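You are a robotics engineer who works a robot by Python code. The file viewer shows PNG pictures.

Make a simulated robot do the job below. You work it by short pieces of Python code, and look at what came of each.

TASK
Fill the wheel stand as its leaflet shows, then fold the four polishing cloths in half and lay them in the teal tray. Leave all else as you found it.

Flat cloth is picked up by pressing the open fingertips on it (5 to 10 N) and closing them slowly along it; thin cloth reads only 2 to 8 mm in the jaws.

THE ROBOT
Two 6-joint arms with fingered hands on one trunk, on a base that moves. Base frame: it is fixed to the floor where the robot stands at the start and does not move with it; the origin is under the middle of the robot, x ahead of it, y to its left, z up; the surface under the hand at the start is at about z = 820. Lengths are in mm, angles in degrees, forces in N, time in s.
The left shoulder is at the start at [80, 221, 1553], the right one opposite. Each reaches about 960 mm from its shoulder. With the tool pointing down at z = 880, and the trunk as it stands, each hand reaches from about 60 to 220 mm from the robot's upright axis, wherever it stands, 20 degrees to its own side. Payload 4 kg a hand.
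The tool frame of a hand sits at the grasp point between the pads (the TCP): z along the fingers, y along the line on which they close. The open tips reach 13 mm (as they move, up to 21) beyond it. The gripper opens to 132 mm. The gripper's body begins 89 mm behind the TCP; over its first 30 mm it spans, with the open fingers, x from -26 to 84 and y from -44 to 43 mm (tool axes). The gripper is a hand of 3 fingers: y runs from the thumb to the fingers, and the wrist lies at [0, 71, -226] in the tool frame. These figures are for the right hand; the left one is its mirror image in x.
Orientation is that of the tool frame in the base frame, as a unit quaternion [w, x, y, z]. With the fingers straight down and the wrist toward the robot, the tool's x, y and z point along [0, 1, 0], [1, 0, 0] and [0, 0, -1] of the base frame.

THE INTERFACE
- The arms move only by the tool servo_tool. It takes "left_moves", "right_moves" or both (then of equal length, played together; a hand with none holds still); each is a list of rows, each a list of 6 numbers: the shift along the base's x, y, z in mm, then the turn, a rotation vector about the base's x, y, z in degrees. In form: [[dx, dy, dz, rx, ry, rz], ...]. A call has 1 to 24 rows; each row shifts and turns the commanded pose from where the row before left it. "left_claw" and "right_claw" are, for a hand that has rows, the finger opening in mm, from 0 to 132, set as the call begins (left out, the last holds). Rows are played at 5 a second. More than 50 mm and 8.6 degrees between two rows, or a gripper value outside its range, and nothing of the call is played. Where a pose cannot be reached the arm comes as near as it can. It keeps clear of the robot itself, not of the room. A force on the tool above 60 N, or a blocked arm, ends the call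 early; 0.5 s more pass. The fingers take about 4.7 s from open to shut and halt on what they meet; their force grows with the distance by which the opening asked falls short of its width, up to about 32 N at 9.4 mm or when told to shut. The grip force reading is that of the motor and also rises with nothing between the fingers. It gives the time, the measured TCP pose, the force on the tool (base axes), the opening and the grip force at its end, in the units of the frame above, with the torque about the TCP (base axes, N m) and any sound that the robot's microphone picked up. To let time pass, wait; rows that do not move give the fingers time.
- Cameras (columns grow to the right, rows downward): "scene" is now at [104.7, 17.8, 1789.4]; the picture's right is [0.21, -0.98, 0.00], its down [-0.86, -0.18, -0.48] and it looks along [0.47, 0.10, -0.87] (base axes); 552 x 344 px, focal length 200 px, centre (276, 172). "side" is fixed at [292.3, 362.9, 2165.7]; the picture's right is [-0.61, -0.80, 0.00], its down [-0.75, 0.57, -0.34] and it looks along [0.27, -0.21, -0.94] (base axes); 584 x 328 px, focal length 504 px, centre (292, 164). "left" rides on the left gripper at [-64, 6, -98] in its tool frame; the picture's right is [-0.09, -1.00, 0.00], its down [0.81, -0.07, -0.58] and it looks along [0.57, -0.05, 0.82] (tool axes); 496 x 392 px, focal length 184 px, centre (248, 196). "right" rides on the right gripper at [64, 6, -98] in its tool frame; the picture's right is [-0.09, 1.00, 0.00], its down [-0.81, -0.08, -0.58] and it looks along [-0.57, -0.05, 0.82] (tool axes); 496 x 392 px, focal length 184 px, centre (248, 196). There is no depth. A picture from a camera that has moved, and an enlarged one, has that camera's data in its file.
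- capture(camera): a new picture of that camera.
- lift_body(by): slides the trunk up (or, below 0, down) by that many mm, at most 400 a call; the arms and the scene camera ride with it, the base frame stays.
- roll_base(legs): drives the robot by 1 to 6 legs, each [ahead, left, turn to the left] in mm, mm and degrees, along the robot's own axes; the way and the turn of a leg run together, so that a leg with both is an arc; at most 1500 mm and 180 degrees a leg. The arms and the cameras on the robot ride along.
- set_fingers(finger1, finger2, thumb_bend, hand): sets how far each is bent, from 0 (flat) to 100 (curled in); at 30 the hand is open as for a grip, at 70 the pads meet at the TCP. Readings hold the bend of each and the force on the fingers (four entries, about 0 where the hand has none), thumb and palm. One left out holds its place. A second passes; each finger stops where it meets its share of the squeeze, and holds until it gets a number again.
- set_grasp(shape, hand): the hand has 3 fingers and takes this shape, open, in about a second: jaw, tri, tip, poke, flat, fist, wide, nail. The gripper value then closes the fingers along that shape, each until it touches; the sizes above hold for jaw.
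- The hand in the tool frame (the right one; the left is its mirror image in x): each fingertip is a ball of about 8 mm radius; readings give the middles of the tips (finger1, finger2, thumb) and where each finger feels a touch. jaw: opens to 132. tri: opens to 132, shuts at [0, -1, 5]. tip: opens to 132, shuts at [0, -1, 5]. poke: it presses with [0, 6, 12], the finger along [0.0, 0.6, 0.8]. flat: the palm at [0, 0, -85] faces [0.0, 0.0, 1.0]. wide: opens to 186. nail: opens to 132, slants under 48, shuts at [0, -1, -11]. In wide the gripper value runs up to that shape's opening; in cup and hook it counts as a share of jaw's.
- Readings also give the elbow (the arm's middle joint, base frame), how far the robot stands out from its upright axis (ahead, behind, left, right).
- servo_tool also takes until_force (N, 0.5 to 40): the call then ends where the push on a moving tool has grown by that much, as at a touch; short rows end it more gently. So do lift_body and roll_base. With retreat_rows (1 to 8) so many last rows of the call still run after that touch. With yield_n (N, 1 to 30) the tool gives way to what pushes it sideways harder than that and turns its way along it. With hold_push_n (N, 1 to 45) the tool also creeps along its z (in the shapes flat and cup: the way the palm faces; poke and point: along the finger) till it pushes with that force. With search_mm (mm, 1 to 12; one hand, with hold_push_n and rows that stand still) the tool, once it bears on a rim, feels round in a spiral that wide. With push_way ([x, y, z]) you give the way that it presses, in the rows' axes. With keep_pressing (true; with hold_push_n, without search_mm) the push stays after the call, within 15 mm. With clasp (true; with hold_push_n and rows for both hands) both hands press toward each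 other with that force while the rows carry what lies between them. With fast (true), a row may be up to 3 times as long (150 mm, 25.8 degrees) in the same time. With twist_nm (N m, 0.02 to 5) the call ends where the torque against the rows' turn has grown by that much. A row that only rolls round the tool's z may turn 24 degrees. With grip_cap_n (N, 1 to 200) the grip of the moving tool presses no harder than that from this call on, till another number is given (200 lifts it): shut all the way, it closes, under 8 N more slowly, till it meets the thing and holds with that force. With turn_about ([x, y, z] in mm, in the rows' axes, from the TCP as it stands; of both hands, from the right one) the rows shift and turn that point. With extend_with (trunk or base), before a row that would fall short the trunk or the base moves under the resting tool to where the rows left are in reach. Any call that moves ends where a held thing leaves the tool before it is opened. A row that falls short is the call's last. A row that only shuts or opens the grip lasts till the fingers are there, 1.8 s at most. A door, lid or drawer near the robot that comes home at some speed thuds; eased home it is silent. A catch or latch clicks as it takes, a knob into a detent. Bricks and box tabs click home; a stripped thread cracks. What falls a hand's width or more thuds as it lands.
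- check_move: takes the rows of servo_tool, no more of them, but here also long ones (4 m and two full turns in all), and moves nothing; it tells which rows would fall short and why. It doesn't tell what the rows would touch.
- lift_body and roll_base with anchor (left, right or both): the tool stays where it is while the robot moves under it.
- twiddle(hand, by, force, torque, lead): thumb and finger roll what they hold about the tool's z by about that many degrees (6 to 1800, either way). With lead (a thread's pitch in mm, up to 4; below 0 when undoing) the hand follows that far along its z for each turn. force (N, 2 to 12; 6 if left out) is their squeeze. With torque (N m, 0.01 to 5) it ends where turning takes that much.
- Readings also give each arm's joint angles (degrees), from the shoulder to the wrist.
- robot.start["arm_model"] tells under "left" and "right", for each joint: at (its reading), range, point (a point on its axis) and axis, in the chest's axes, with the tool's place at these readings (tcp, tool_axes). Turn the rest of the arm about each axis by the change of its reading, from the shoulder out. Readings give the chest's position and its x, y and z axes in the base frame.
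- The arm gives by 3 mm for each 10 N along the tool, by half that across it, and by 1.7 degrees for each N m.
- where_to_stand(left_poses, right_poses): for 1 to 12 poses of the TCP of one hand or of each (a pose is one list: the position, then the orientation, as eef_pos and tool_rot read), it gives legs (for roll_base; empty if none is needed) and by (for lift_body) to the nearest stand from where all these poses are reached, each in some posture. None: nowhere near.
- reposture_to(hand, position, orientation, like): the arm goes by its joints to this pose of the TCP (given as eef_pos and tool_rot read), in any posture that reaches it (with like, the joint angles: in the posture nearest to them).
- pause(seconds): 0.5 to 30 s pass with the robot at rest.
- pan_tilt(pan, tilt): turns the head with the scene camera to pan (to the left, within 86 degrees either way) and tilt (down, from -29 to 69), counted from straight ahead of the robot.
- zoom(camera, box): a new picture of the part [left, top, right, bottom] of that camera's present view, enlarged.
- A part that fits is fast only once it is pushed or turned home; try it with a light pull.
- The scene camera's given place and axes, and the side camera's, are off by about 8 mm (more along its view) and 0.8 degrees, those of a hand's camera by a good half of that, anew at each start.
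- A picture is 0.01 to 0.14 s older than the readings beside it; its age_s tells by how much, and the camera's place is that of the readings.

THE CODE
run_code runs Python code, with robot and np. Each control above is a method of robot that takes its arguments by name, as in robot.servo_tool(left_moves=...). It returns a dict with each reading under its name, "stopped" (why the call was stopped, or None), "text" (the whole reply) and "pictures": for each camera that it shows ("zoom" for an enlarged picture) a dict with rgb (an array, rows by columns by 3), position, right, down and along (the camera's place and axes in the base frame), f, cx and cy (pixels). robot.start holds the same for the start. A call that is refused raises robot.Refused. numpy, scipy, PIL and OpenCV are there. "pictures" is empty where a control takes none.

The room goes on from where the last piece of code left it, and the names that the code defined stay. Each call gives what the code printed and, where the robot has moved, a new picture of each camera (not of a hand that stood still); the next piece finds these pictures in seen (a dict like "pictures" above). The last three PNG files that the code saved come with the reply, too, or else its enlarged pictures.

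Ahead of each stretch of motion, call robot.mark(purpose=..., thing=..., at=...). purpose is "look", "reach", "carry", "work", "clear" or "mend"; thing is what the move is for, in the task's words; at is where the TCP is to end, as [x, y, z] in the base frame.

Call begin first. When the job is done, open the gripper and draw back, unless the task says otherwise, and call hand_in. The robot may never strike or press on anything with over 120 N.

Request:
begin()

```text
The code runs in /workdir/runs/start0.
time_s: 0.0
left_eef_pos: [442.4, 593.9, 958.4]
left_tool_rot: [0.001, 0.707, 0.707, -0.001]
left_contact_force: [0.0, 0.0, 0.0]
left_wrist_torque: [0.0, 0.0, 0.0]
left_width: 131.9
left_finger_force: 0.1
left_shape: jaw
left_bend: [30.0, 30.0, 30.0]
left_finger forces: [0.0, 0.1, 0.1, 0.0, 0.1, 0.0]
left_fingertips: [[-12.3, 73.9, 5.8], [11.5, 73.9, 5.1], [0.1, -75.1, 4.3]]
left_joint angles: [40.8, 32.0, 0.0, 52.9, -27.4, -114.4, -45.7]
left_elbow: [255.0, 372.0, 1255.0]
right_eef_pos: [567.7, 4.0, 958.9]
right_tool_rot: [0.0, 0.707, 0.707, 0.0]
right_contact_force: [0.0, 0.0, 0.0]
right_wrist_torque: [0.0, 0.0, 0.0]
right_width: 131.9
right_finger_force: 0.0
right_shape: jaw
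right_bend: [30.0, 30.0, 30.0]
right_finger forces: [0.0, 0.1, 0.0, 0.0, 0.0, 0.1]
right_fingertips: [[12.0, 73.0, 4.3], [-12.3, 74.2, 5.5], [0.2, -74.7, 3.8]]
right_joint angles: [-21.9, 39.9, 0.0, 38.9, 15.5, -115.7, 24.0]
right_elbow: [330.0, -120.0, 1290.0]
trunk travel left (down, up): [-806.0, 34.0]
robot x, y, heading: [-2.7, -0.2, -0.3]
stands out: [700.0, 290.0, 650.0, 310.0]
chest position: [4.7, 2.5, 1553.1]
chest axes: [[1.0, 0.0, -0.003], [0.0, 1.0, -0.0016], [0.003, 0.0016, 1.0]]
head pan, tilt: [12.1, 60.8]
at 0 s; pictures: scene, right, left, side
```

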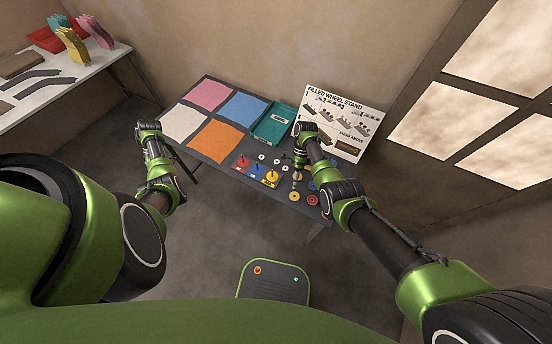

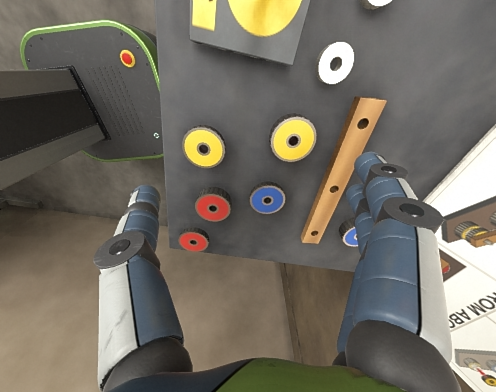

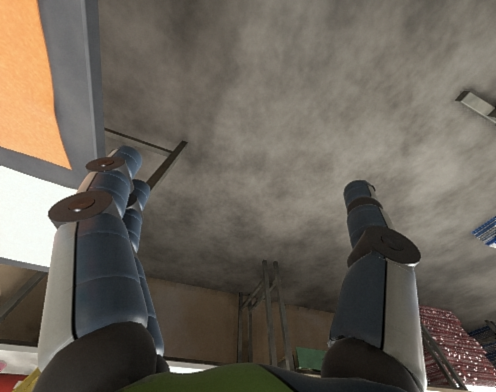

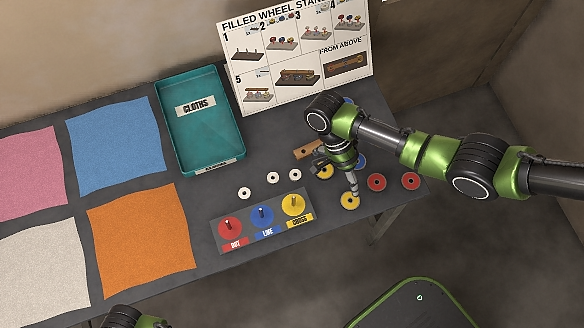

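```python
from PIL import Image
import numpy as np, json
print(robot.start.keys())
def save(p,name,scale=1):
    im=Image.fromarray(np.asarray(p['rgb']).astype(np.uint8))
    if scale!=1: im=im.resize((int(im.width*scale),int(im.height*scale)),Image.LANCZOS)
    im.save(name)
r=robot.zoom(camera='side',box=[210,0,390,120]); z1=r['pictures']['zoom']; save(z1,'a.png'); print(z1['rgb'].shape, {k:v for k,v in z1.items() if k!='rgb'})
r=robot.zoom(camera='scene',box=[290,78,394,170]); z2=r['pictures']['zoom']; save(z2,'b.png')
r=robot.zoom(camera='side',box=[200,130,440,270]); z3=r['pictures']['zoom']; save(z3,'c.png')
print(r['text'])
```

```text
dict_keys(['stopped', 'text', 'time_s', 'left_eef_pos', 'left_tool_rot', 'left_contact_force', 'left_wrist_torque', 'left_width', 'left_finger_force', 'left_shape', 'left_bend', 'left_finger forces', 'left_fingertips', 'left_joint angles', 'left_elbow', 'right_eef_pos', 'right_tool_rot', 'right_contact_force', 'right_wrist_torque', 'right_width', 'right_finger_force', 'right_shape', 'right_bend', 'right_finger forces', 'right_fingertips', 'right_joint angles', 'right_elbow', 'trunk travel left (down, up)', 'robot x, y, heading', 'stands out', 'chest position', 'chest axes', 'head pan, tilt', 'pictures', 'arm_model'])
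(328, 584, 3) {'position': array([ 292.3,  362.9, 2165.7]), 'right': array([-0.6053, -0.796 ,  0.    ]), 'down': array([-0.7486,  0.5692, -0.3401]), 'along': array([ 0.2707, -0.2059, -0.9404]), 'f': 1376.8, 'cx': 270.1, 'cy': 448.3, 'age_s': 0.135}
2.34 times; it has an f, cx and cy of its own
at 0 s; pictures: a.png, b.png, c.png
```

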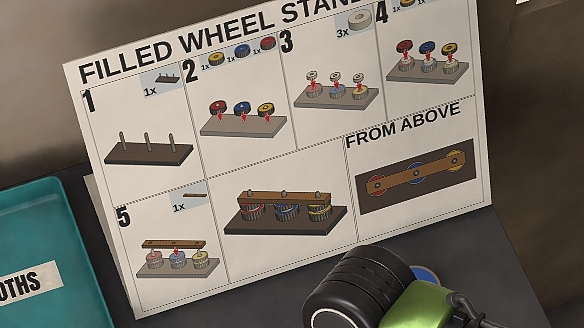

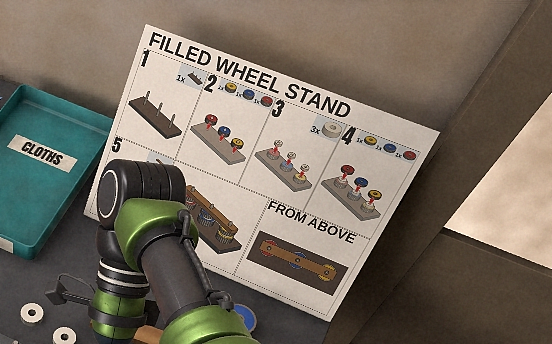

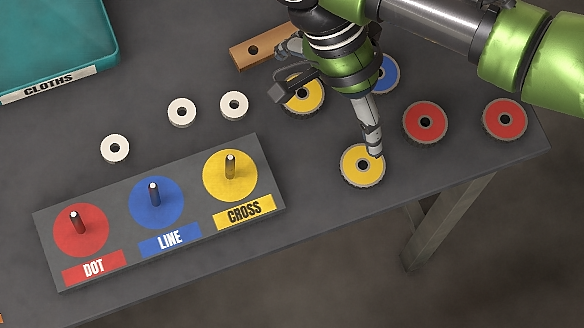

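```python
def Z(cam,box,name,scale=2):
    r=robot.zoom(camera=cam,box=box); p=r['pictures']['zoom']; save(p,name,scale); return p
Z('side',[250,0,330,52],'a.png')
Z('side',[310,0,380,45],'b.png')
Z('side',[235,50,330,110],'c.png')
```

```text
at 0 s; pictures: a.png, b.png, c.png
```

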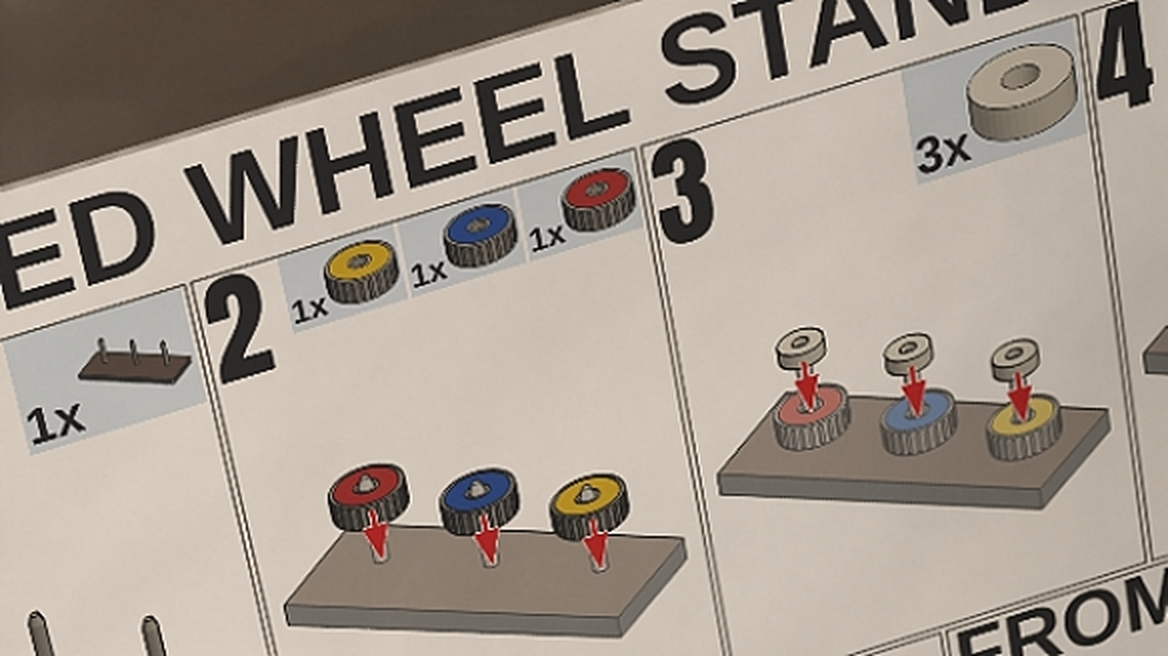

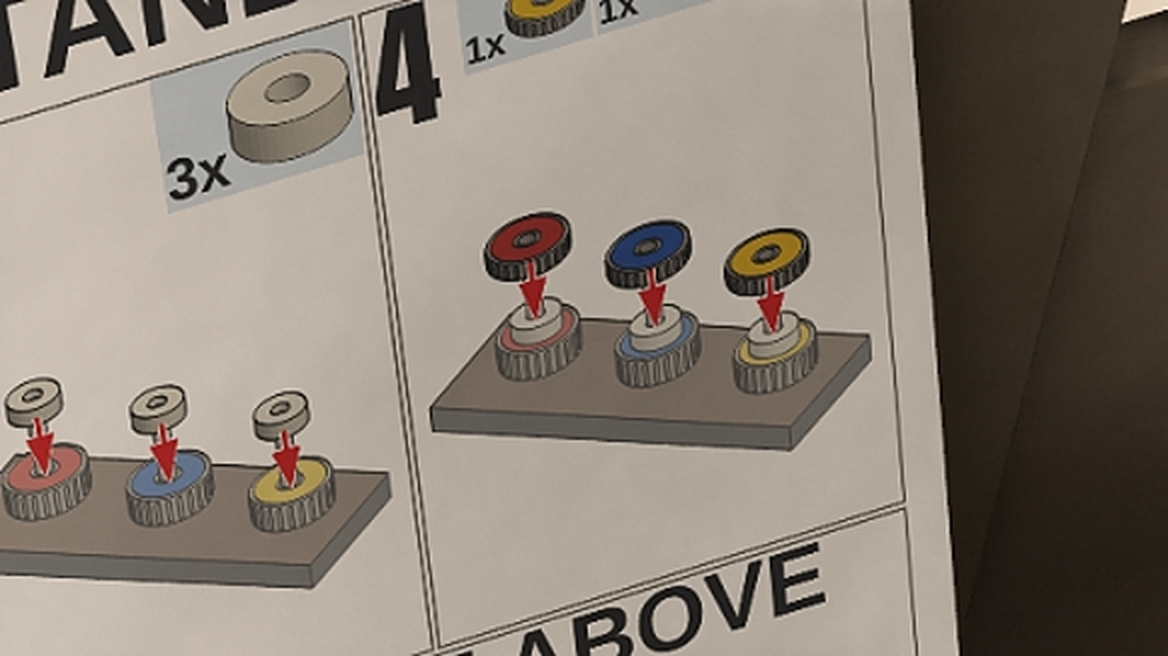

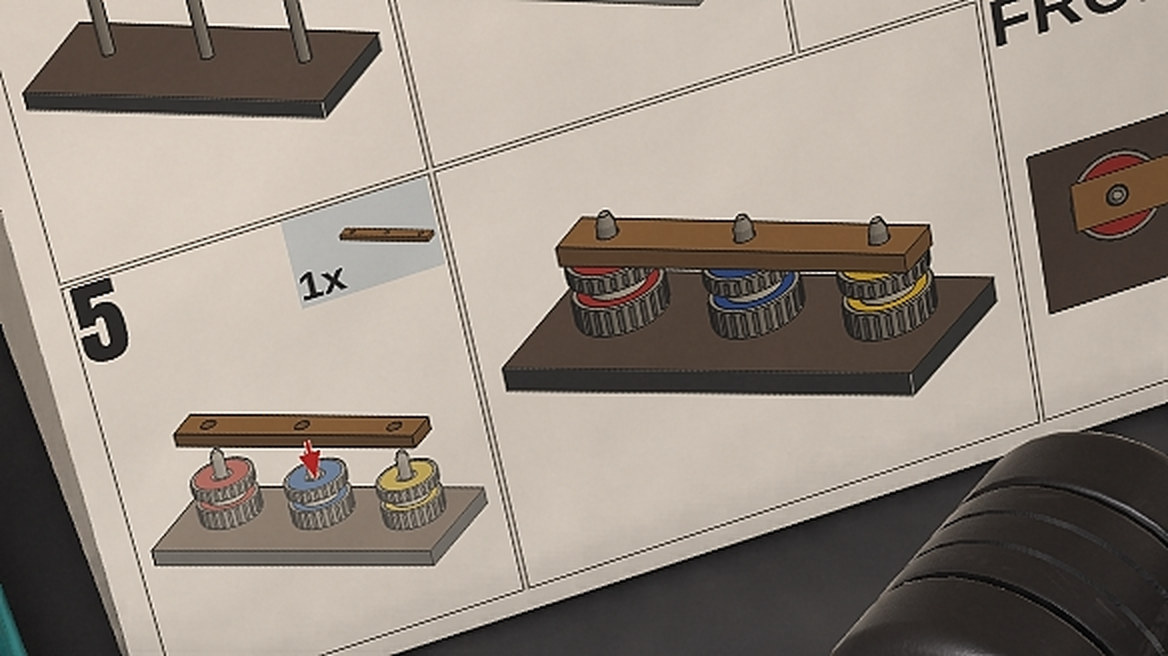

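```python
Z('scene',[320,88,380,126],'a.png')
Z('scene',[345,95,390,135],'b.png')
Z('side',[305,35,380,85],'c.png')
```

```text
at 0 s; pictures: a.png, b.png, c.png
```

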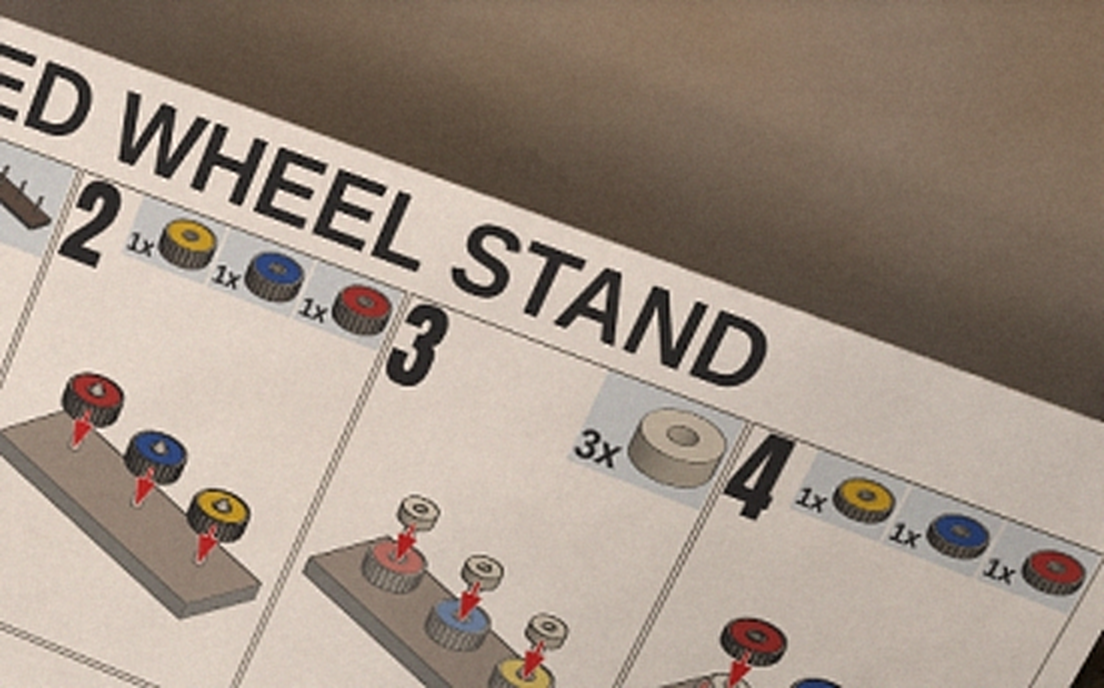

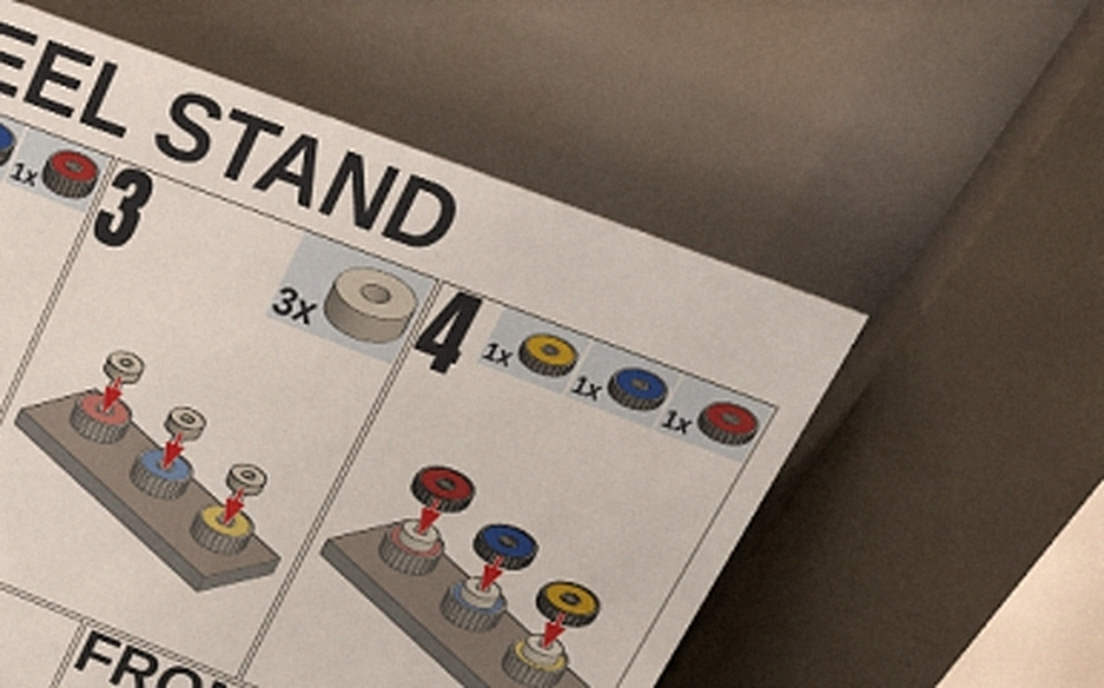

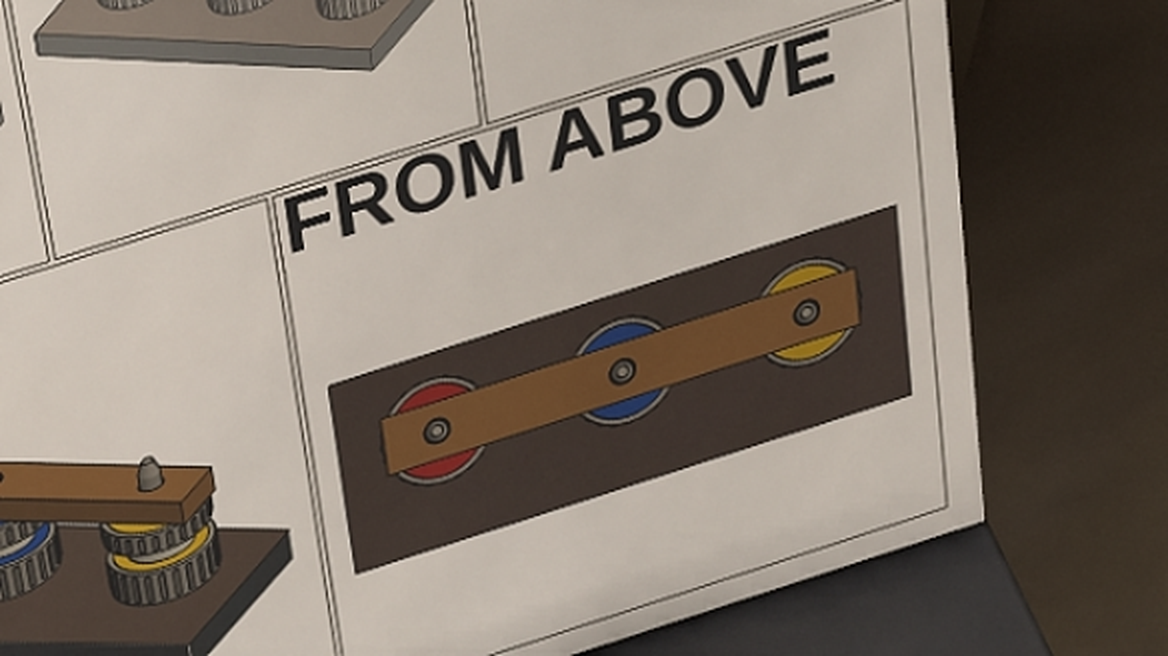

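```python
zr1=Z('right',[165,105,335,260],'a.png')
zr2=Z('right',[280,20,400,260],'b.png')
zs=Z('scene',[225,140,340,215],'c.png')
```

```text
at 0 s; pictures: a.png, b.png, c.png
```

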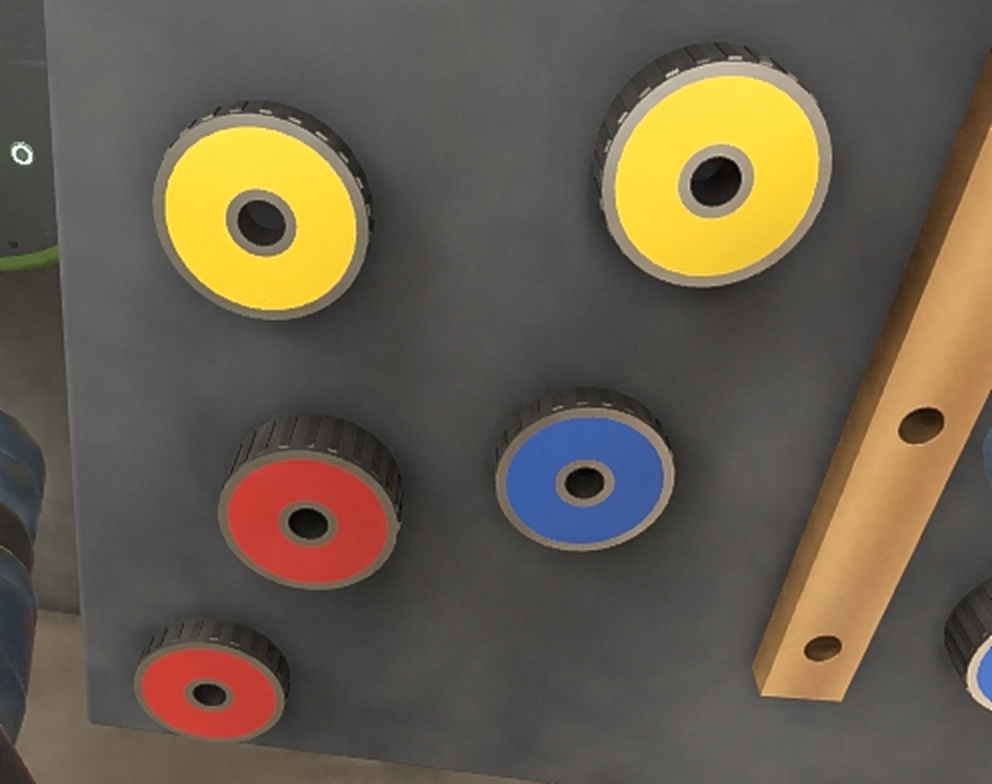

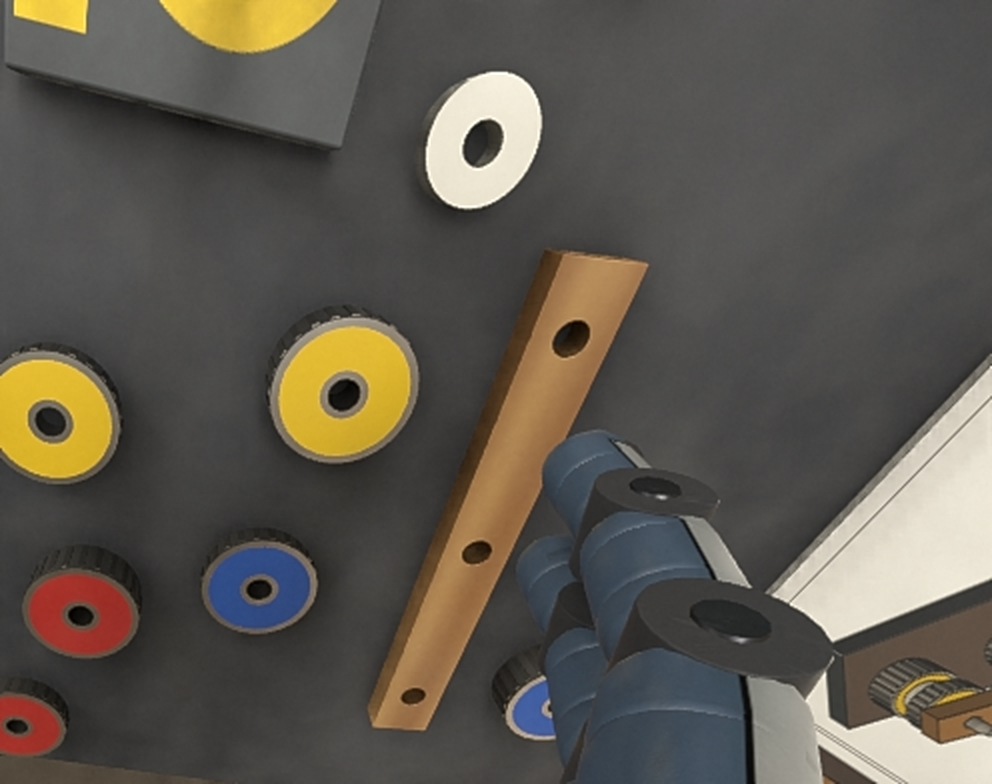

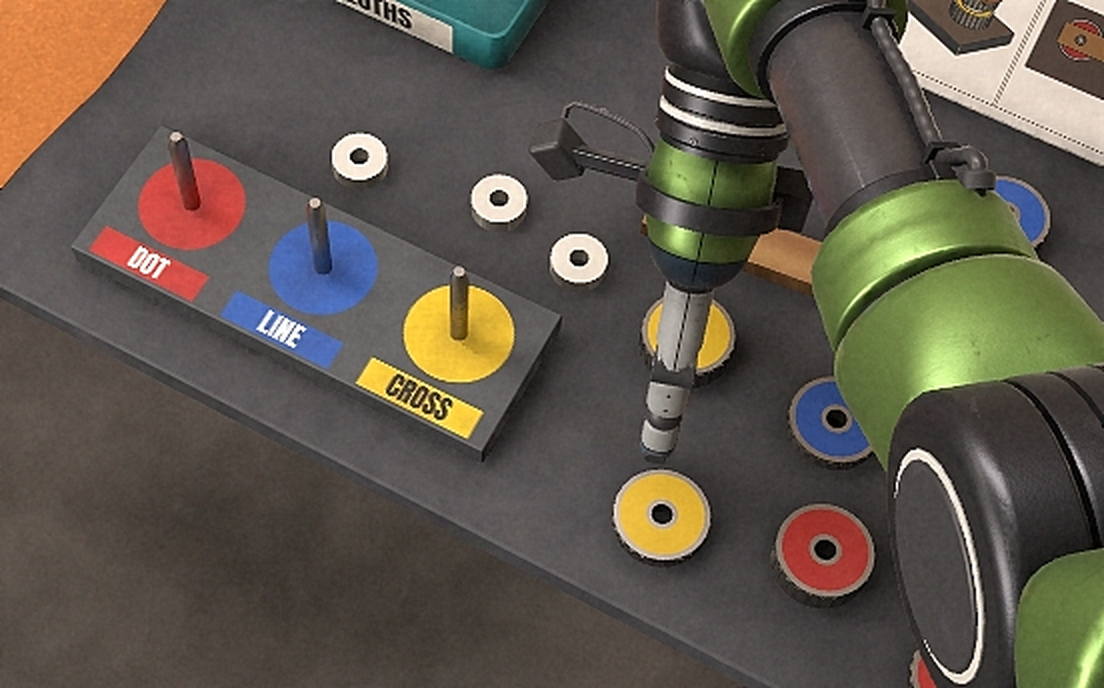

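```python
import cv2
from scipy.spatial.transform import Rotation as Rot
def ray(p,u,v):
    d=np.array(p['along'])+np.array(p['right'])*(u-p['cx'])/p['f']+np.array(p['down'])*(v-p['cy'])/p['f']
    return d/np.linalg.norm(d)
def hit(p,u,v,z):
    d=ray(p,u,v); o=np.array(p['position']); return o+d*(z-o[2])/d[2]
def proj(p,X):
    X=np.asarray(X,float)-np.array(p['position'])
    w=X@np.array(p['along'])
    return np.stack([p['cx']+p['f']*(X@np.array(p['right']))/w, p['cy']+p['f']*(X@np.array(p['down']))/w],-1)
def tri(obs):
    A=np.zeros((3,3));b=np.zeros(3)
    for p,u,v in obs:
        d=ray(p,u,v);M=np.eye(3)-np.outer(d,d);A+=M;b+=M@np.array(p['position'])
    return np.linalg.solve(A,b)
S0=robot.start['pictures']
for k,p in S0.items(): print(k,{a:b for a,b in p.items() if a!='rgb'})
print(json.dumps(robot.start['arm_model'],default=lambda x:np.array(x).tolist()))
s1=Z('side',[205,185,302,258],'a.png')
s2=Z('side',[268,150,365,230],'b.png')
s3=Z('side',[335,150,432,215],'c.png')
for p in (s1,s2,s3): print(p['f'],p['cx'],p['cy'])
```

```text
scene {'position': array([ 104.7,   17.8, 1789.4]), 'right': array([ 0.2095, -0.9778,  0.001 ]), 'down': array([-0.8552, -0.1838, -0.4845]), 'along': array([ 0.474 ,  0.1007, -0.8748]), 'f': 200.1, 'cx': 276.0, 'cy': 172.0, 'age_s': 0.126}
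right {'position': array([ 574.2,   67.2, 1056.8]), 'right': array([ 9.957e-01, -9.190e-02, -5.000e-04]), 'down': array([-0.0749, -0.8145,  0.5753]), 'along': array([-0.0532, -0.5729, -0.8179]), 'f': 183.6, 'cx': 248.0, 'cy': 196.0, 'age_s': 0.113}
left {'position': array([ 448.7,  530.1, 1056.7]), 'right': array([-9.956e-01, -9.370e-02,  5.000e-04]), 'down': array([-0.0764,  0.8151,  0.5742]), 'along': array([-0.0542,  0.5716, -0.8188]), 'f': 183.6, 'cx': 248.0, 'cy': 196.0, 'age_s': 0.129}
side {'position': array([ 292.3,  362.9, 2165.7]), 'right': array([-0.6053, -0.796 ,  0.    ]), 'down': array([-0.7486,  0.5692, -0.3401]), 'along': array([ 0.2707, -0.2059, -0.9404]), 'f': 503.7, 'cx': 292.0, 'cy': 164.0, 'age_s': 0.135}
{"left": {"at": [40.84, 31.97, 0.0, 52.85, -27.44, -114.4, -45.71], "range": [[-107.0, 107.0], [-66.0, 124.0], [0.0, 0.0], [2.0, 147.0], [-164.0, 164.0], [-115.0, 115.0], [-172.0, 172.0]], "point": [[75.0, 218.1, 104.3], [75.3, 218.3, 0.7], [120.7, 257.4, -94.5], [250.8, 369.7, -296.5], [330.8, 438.8, -343.8], [506.1, 590.3, -364.1], [461.4, 590.4, -417.9]], "axis": [[-0.003, -0.0016, 1.0], [0.6539, -0.7565, 0.0007], [0.0, 0.0, 0.0], [0.6539, -0.7565, 0.0007], [-0.7537, -0.6514, 0.0869], [0.5503, -0.6979, -0.4584], [0.6385, -0.0019, 0.7696]], "slides": [false, false, false, false, false, false, false], "tcp": [436.6, 590.8, -590.1], "tool_axes": [[0.0008, 1.0, 0.0018], [1.0, -0.0008, 0.0055], [0.0055, 0.0018, -1.0]]}, "right": {"at": [-21.89, 39.94, 0.0, 38.87, 15.46, -115.71, 23.98], "range": [[-107.0, 107.0], [-66.0, 124.0], [0.0, 0.0], [2.0, 147.0], [-164.0, 164.0], [-115.0, 115.0], [-172.0, 172.0]], "point": [[75.0, -223.5, 103.6], [75.3, -223.4, 0.0], [142.6, -196.3, -86.0], [326.5, -122.3, -262.2], [419.5, -84.9, -320.3], [631.3, 0.2, -364.7],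 [586.6, 0.4, -418.5]], "axis": [[0.003, 0.0016, -1.0], [0.3728, -0.9279, -0.0004], [0.0, 0.0, 0.0], [0.3728, -0.9279, -0.0004], [0.9109, 0.3661, -0.1906], [0.3122, -0.9132, -0.262], [-0.6385, 0.0026, -0.7696]], "slides": [false, false, false, false, false, false, false], "tcp": [561.9, 0.9, -590.7], "tool_axes": [[0.0007, 1.0, 0.0028], [1.0, -0.0007, 0.0056], [0.0056, 0.0028, -1.0]]}}
2263.2 465.0 -94.4
2065.1 191.6 57.4
2541.7 -169.7 70.6
at 0 s; pictures: a.png, b.png, c.png
```

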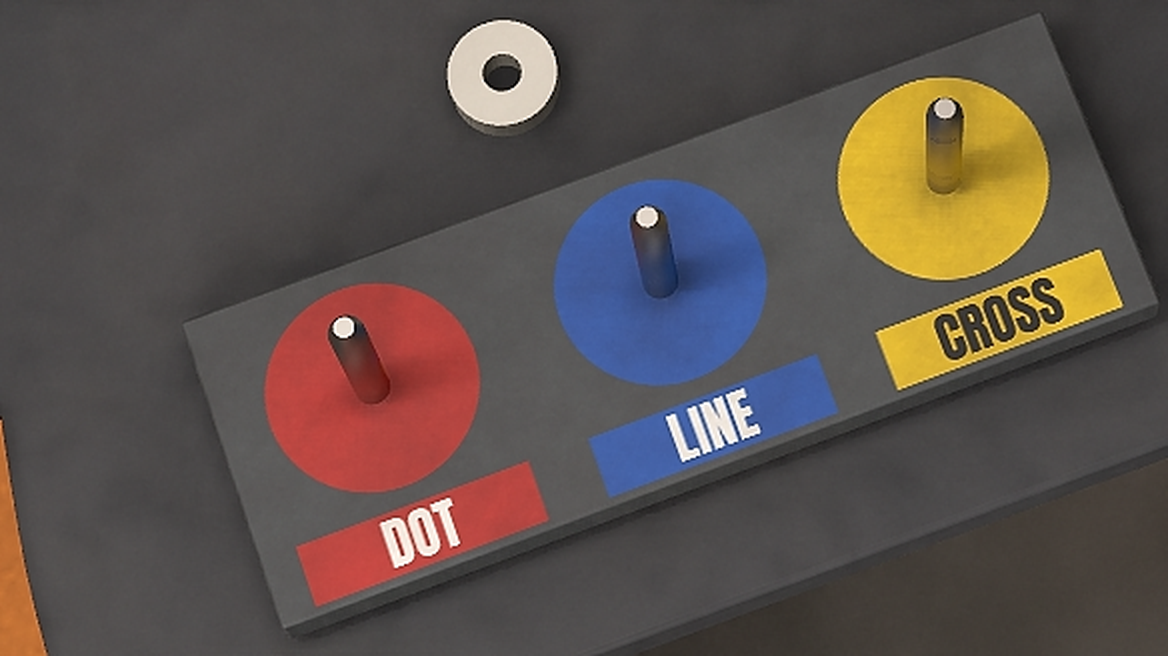

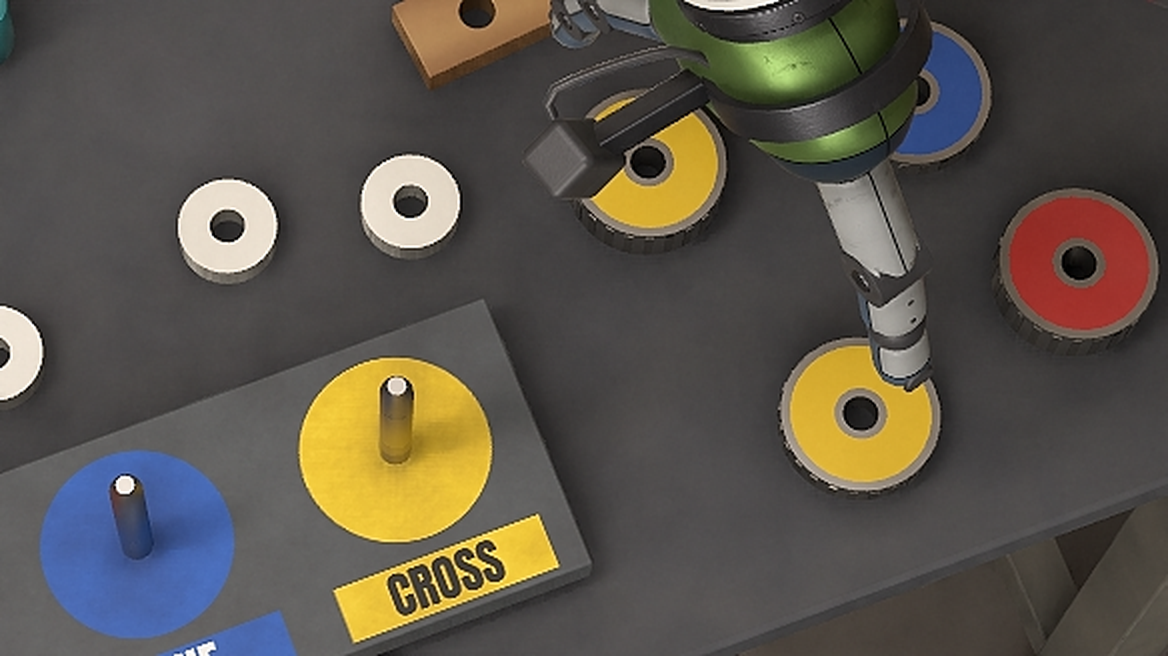

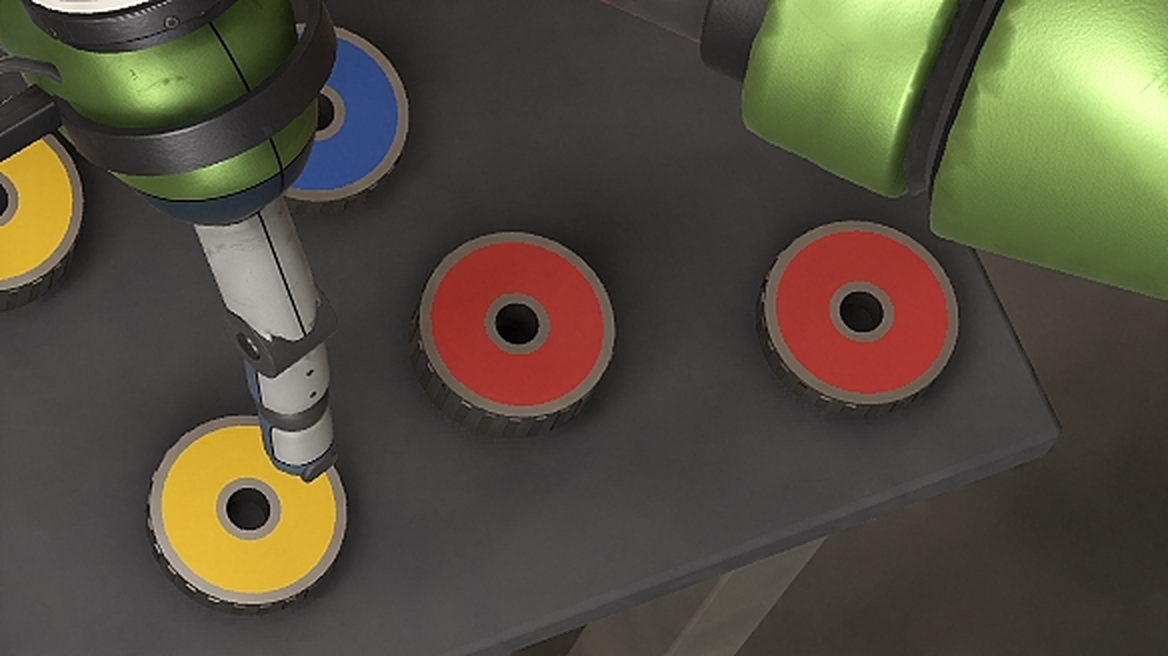

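```python
c1=Z('scene',[228,148,286,190],'a.png')
c2=Z('scene',[275,165,335,210],'b.png')
r1=Z('right',[180,0,400,110],'c.png')
for p in (c1,c2,r1): print(p['f'],p['cx'],p['cy'])
```

```text
1639.1 431.6 196.6
1529.8 54.3 53.5
414.0 153.3 441.9
at 0 s; pictures: a.png, b.png, c.png
```

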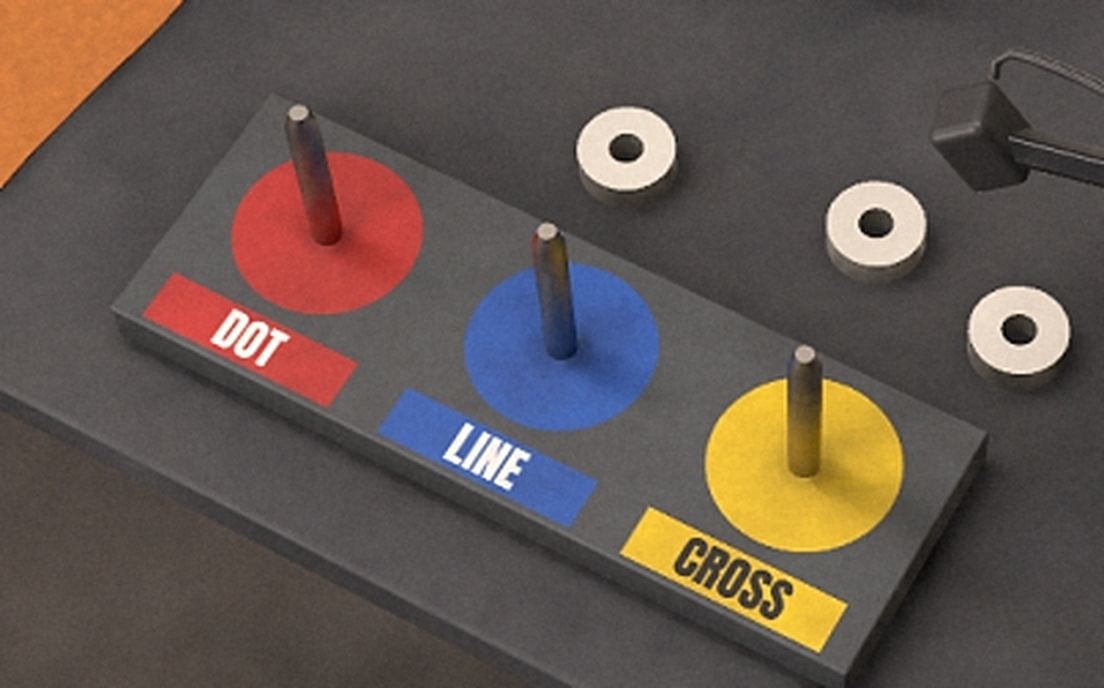

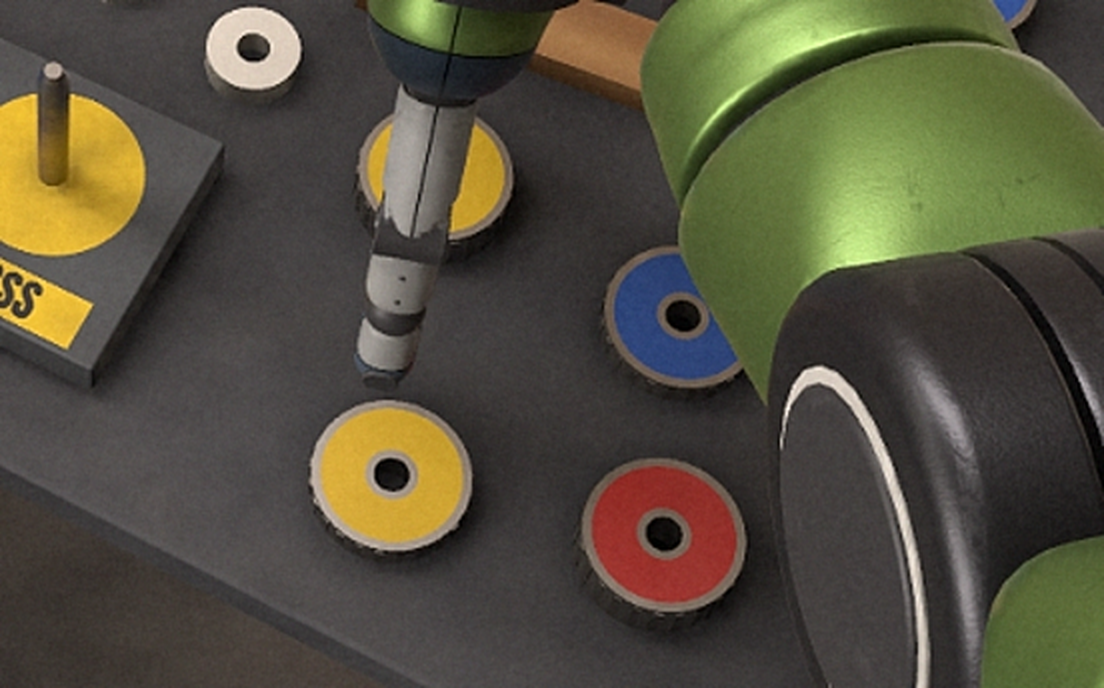

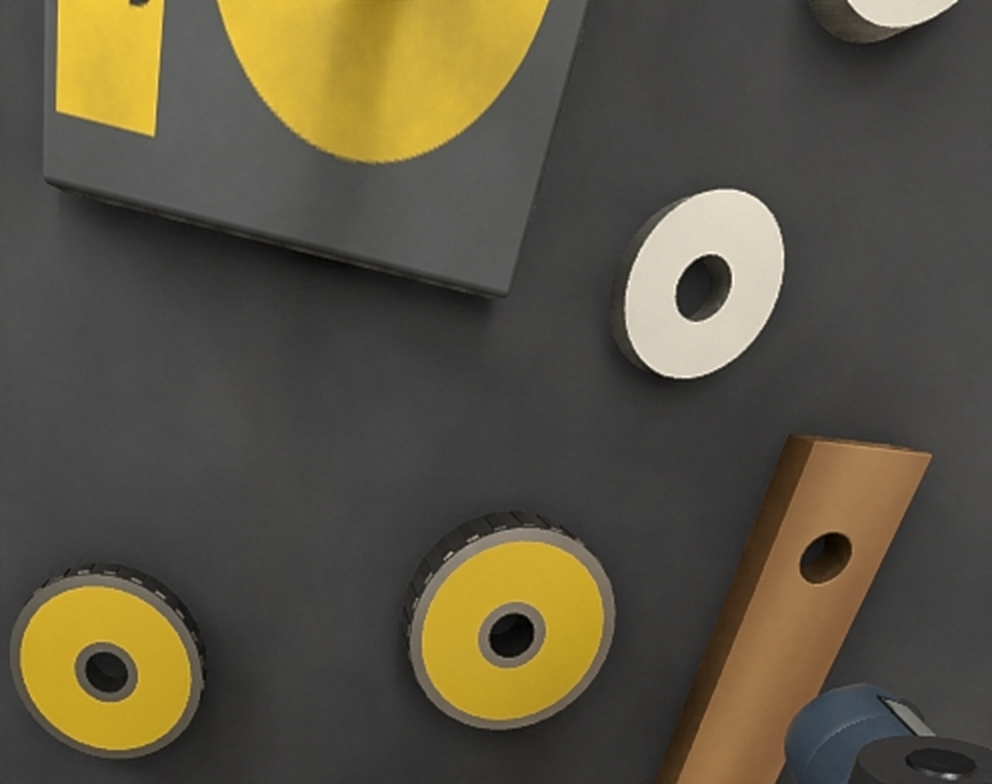

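```python
from scipy.optimize import least_squares
OBS=[]
def add(cam,p,d,sc=2,w=1.0):
    for k,(u,v) in d.items(): OBS.append((cam,p,k,u/sc,v/sc,w))
add('side',s1,dict(pR=(344,327),pB=(646,216),pY=(944,107),dR=(372,388),dB=(660,282),dY=(943.5,178),sp1=(502,72),k1=(184,324),k2=(1040,13),k3=(1158,305),k4=(285,628),l1=(876,331),l2=(1101,249),l3=(1123,307),l4=(898,391)))
add('side',s2,dict(sp2=(228,226),sp3=(410,201),Yk=(648,161),Yn=(860,412),Rk=(1079,262),h1=(476,11)))
add('side',s3,dict(Rk=(517,324),Rn=(861,311),Yn=(248,508)))
add('scene',c1,dict(pR=(299,113),pB=(547,231),pY=(805,354),dR=(328,233),dB=(562,347),dY=(804,465),sp1=(626,148),sp2=(876,222),sp3=(1019,329),k1=(274,93),k2=(987,434),k3=(845,676),k4=(113,307),l1=(651,507),l2=(848,605),l3=(823,652),l4=(619,551)))
add('scene',c2,dict(sp3=(254,47),Yn=(391,474),Rk=(664,533),Bn=(683,316)))
add('right',r1,dict(sp3=(704,288),Yk=(512,634),Yn=(106,672),h1=(826,557),k2=(510,293),k3=(46,178),l2=(155,136),l3=(56,111)))
add('right',zr1,dict(Yn=(261,223),Yk=(716,181),Rk=(308,523),Bn=(585,482),Rn=(209,694)))
def corr(p,c):
    # c: shift (cam axes) , rotvec deg (cam axes)
    Rm=np.array([p['right'],p['down'],p['along']]).T
    U,_,Vt=np.linalg.svd(Rm);Rm=U@Vt
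    R2=Rm@Rot.from_rotvec(np.radians(c[3:6])).as_matrix()
    q=dict(p);q['position']=np.array(p['position'])+Rm@c[:3];q['right'],q['down'],q['along']=R2.T
    return q
names=sorted({o[2] for o in OBS})
X0={n:tri([(o[1],o[3],o[4]) for o in OBS if o[2]==n]) for n in names}
cams=['side','scene','right']
sig={'side':[5,5,8,.5,.5,.5],'scene':[5,5,8,.5,.5,.5],'right':[2.5,2.5,4,.3,.3,.3],'left':[2.5,2.5,4,.3,.3,.3]}
def unpack(x):
    C={c:x[6*i:6*i+6] for i,c in enumerate(cams)}
    P={n:x[6*len(cams)+3*i:6*len(cams)+3*i+3] for i,n in enumerate(names)}
    return C,P
def res(x):
    C,P=unpack(x);r=[]
    for cam,p,k,u,v,w in OBS: r+=list((proj(corr(p,C[cam]),P[k])-[u,v])/0.6*w)
    for c in cams: r+=list(C[c]/sig[c])
    def same(L,s=0.1):
        for a in L[1:]: r.append((P[a][2]-P[L[0]][2])/s)
    same(['dR','dB','dY','l1','l2','l3','l4']);same(['dR','k1','k2','k3','k4'],0.7);same(['pR','pB','pY']);same(['sp1','sp2','sp3']);same(['Yk','Rk']);same(['Yn','Rn','Bn'])
    for c in 'RBY': r+=list((P['p'+c][:2]-P['d'+c][:2])/0.1)
    return np.array(r)
x0=np.concatenate([np.zeros(18)]+[X0[n] for n in names])
sol=least_squares(res,x0);C,P=unpack(sol.x)
print(np.sqrt(np.mean(sol.fun**2)))
np.set_printoptions(precision=1,suppress=True)
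for c in cams: print(c,np.round(C[c],2).tolist())
for n in names: print(n,P[n],X0[n])
```

```text
0.5431987192150506
side [2.2, -1.79, -3.45, 0.89, 0.17, -0.01]
scene [-0.3, -1.74, 4.4, -0.17, 1.07, -0.18]
right [-0.51, -0.49, 0.08, -0.1, 0.17, -0.02]
Bn [ 588.9 -102.3  830.4] [582.9 -84.7 847.1]
Rk [ 504.7 -104.2  838.2] [496.3 -85.8 844.4]
Rn [ 450.7 -185.5  830.4] [ 445.  -171.3  832.3]
Yk [622.1 -10.1 838.2] [ 577.3   54.  1014.2]
Yn [509.9 -13.2 830.4] [503.8  -1.9 827.2]
dB [619.2 209.  837.2] [602.  227.3 858.6]
dR [645.1 297.  837.2] [626.7 313.7 861. ]
dY [593.3 120.9 837.2] [576.8 140.8 857.1]
h1 [704.2   0.6 830.9] [668.2  28.4 893.6]
k1 [695.7 331.  837.4] [675.2 346.9 863.5]
k2 [617.7  64.7 836.7] [612.3  77.5 833.5]
k3 [522.9  92.5 835.9] [518.2 105.6 821.3]
k4 [601.5 358.7 837.4] [584. 374. 862.]
l1 [567.5 166.1 837.2] [551.8 185.1 857.1]
l2 [546.6  96.5 837.2] [542.8 109.6 821.9]
l3 [528.3 101.8 837.2] [523.9 114.9 822.6]
l4 [549.2 172.1 837.2] [533.3 190.9 859.3]
pB [619.2 209.  910.5] [603.1 226.5 929.1]
pR [645.1 297.  910.5] [627.4 312.7 931.9]
pY [593.3 120.9 910.5] [578.2 139.7 927.1]
sp1 [704.2 207.9 831.1] [684.1 226.6 854.8]
sp2 [692.8 117.3 831.1] [672.8 137.8 854.7]
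sp3 [661.9  61.7 831.1] [648.4  77.2 848.9]
at 0 s; pictures: none, as the robot has not moved
```

```python
def H(p,cam,u,v,z,sc=2): return hit(corr(p,C[cam]),u/sc,v/sc,z)
def D(p,cam,a,b,z): return np.linalg.norm(H(p,cam,*a,z)-H(p,cam,*b,z))
print('wheel',D(s3,'side',(420,324),(616,324),838),D(s3,'side',(764,311),(958,311),830),'hole',D(s3,'side',(495,324),(539,324),838))
print('spacer',D(s1,'side',(447,72),(557,72),831),D(s1,'side',(482,72),(522,72),831))
print('pin',D(s1,'side',(926,130),(963,130),890),'tip',D(s1,'side',(933,107),(955,107),910),'disc',D(s1,'side',(837,178),(1050,178),837))
for nm,uv in dict(h2=(921,425),h3=(822,648),e1=(761,696),e2=(843,701)).items(): print(nm,H(zr1,'right',*uv,831))
for nm,uv in dict(e1=(815,441),e2=(932,454),h1=(826,557)).items(): print(nm,H(r1,'right',*uv,831))
print('bar hole',D(r1,'right',(800,562),(852,552),831))
print('Bk',H(zr2,'right',555,707,838))
t1=Z('side',[140,55,260,185],'a.png')
t2=Z('side',[0,85,215,328],'b.png')
t3=Z('scene',[150,65,305,175],'c.png')
for p in (t1,t2,t3): print(p['f'],p['cx'],p['cy'])
```

```text
wheel 54.22835051907826 54.0717422263412 hole 12.173696558563817
spacer 34.027825868419136 12.373754846489149
pin 10.895921496850576 tip 6.389383458357536 disc 65.06824914046295
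h2 [686.5 -90.1 831. ]
h3 [ 668.8 -181.1  831. ]
e1 [ 649.7 -204.3  831. ]
e2 [ 679.7 -209.8  831. ]
e1 [694.2  28.5 831. ]
e2 [723.5  23.1 831. ]
h1 [704.2   0.6 831. ]
bar hole 12.922762704224969
Bk [ 741.9 -188.5  838. ]
1270.8 524.1 275.0
679.9 394.1 106.6
625.8 427.7 334.6
at 0 s; pictures: a.png, b.png, c.png
```

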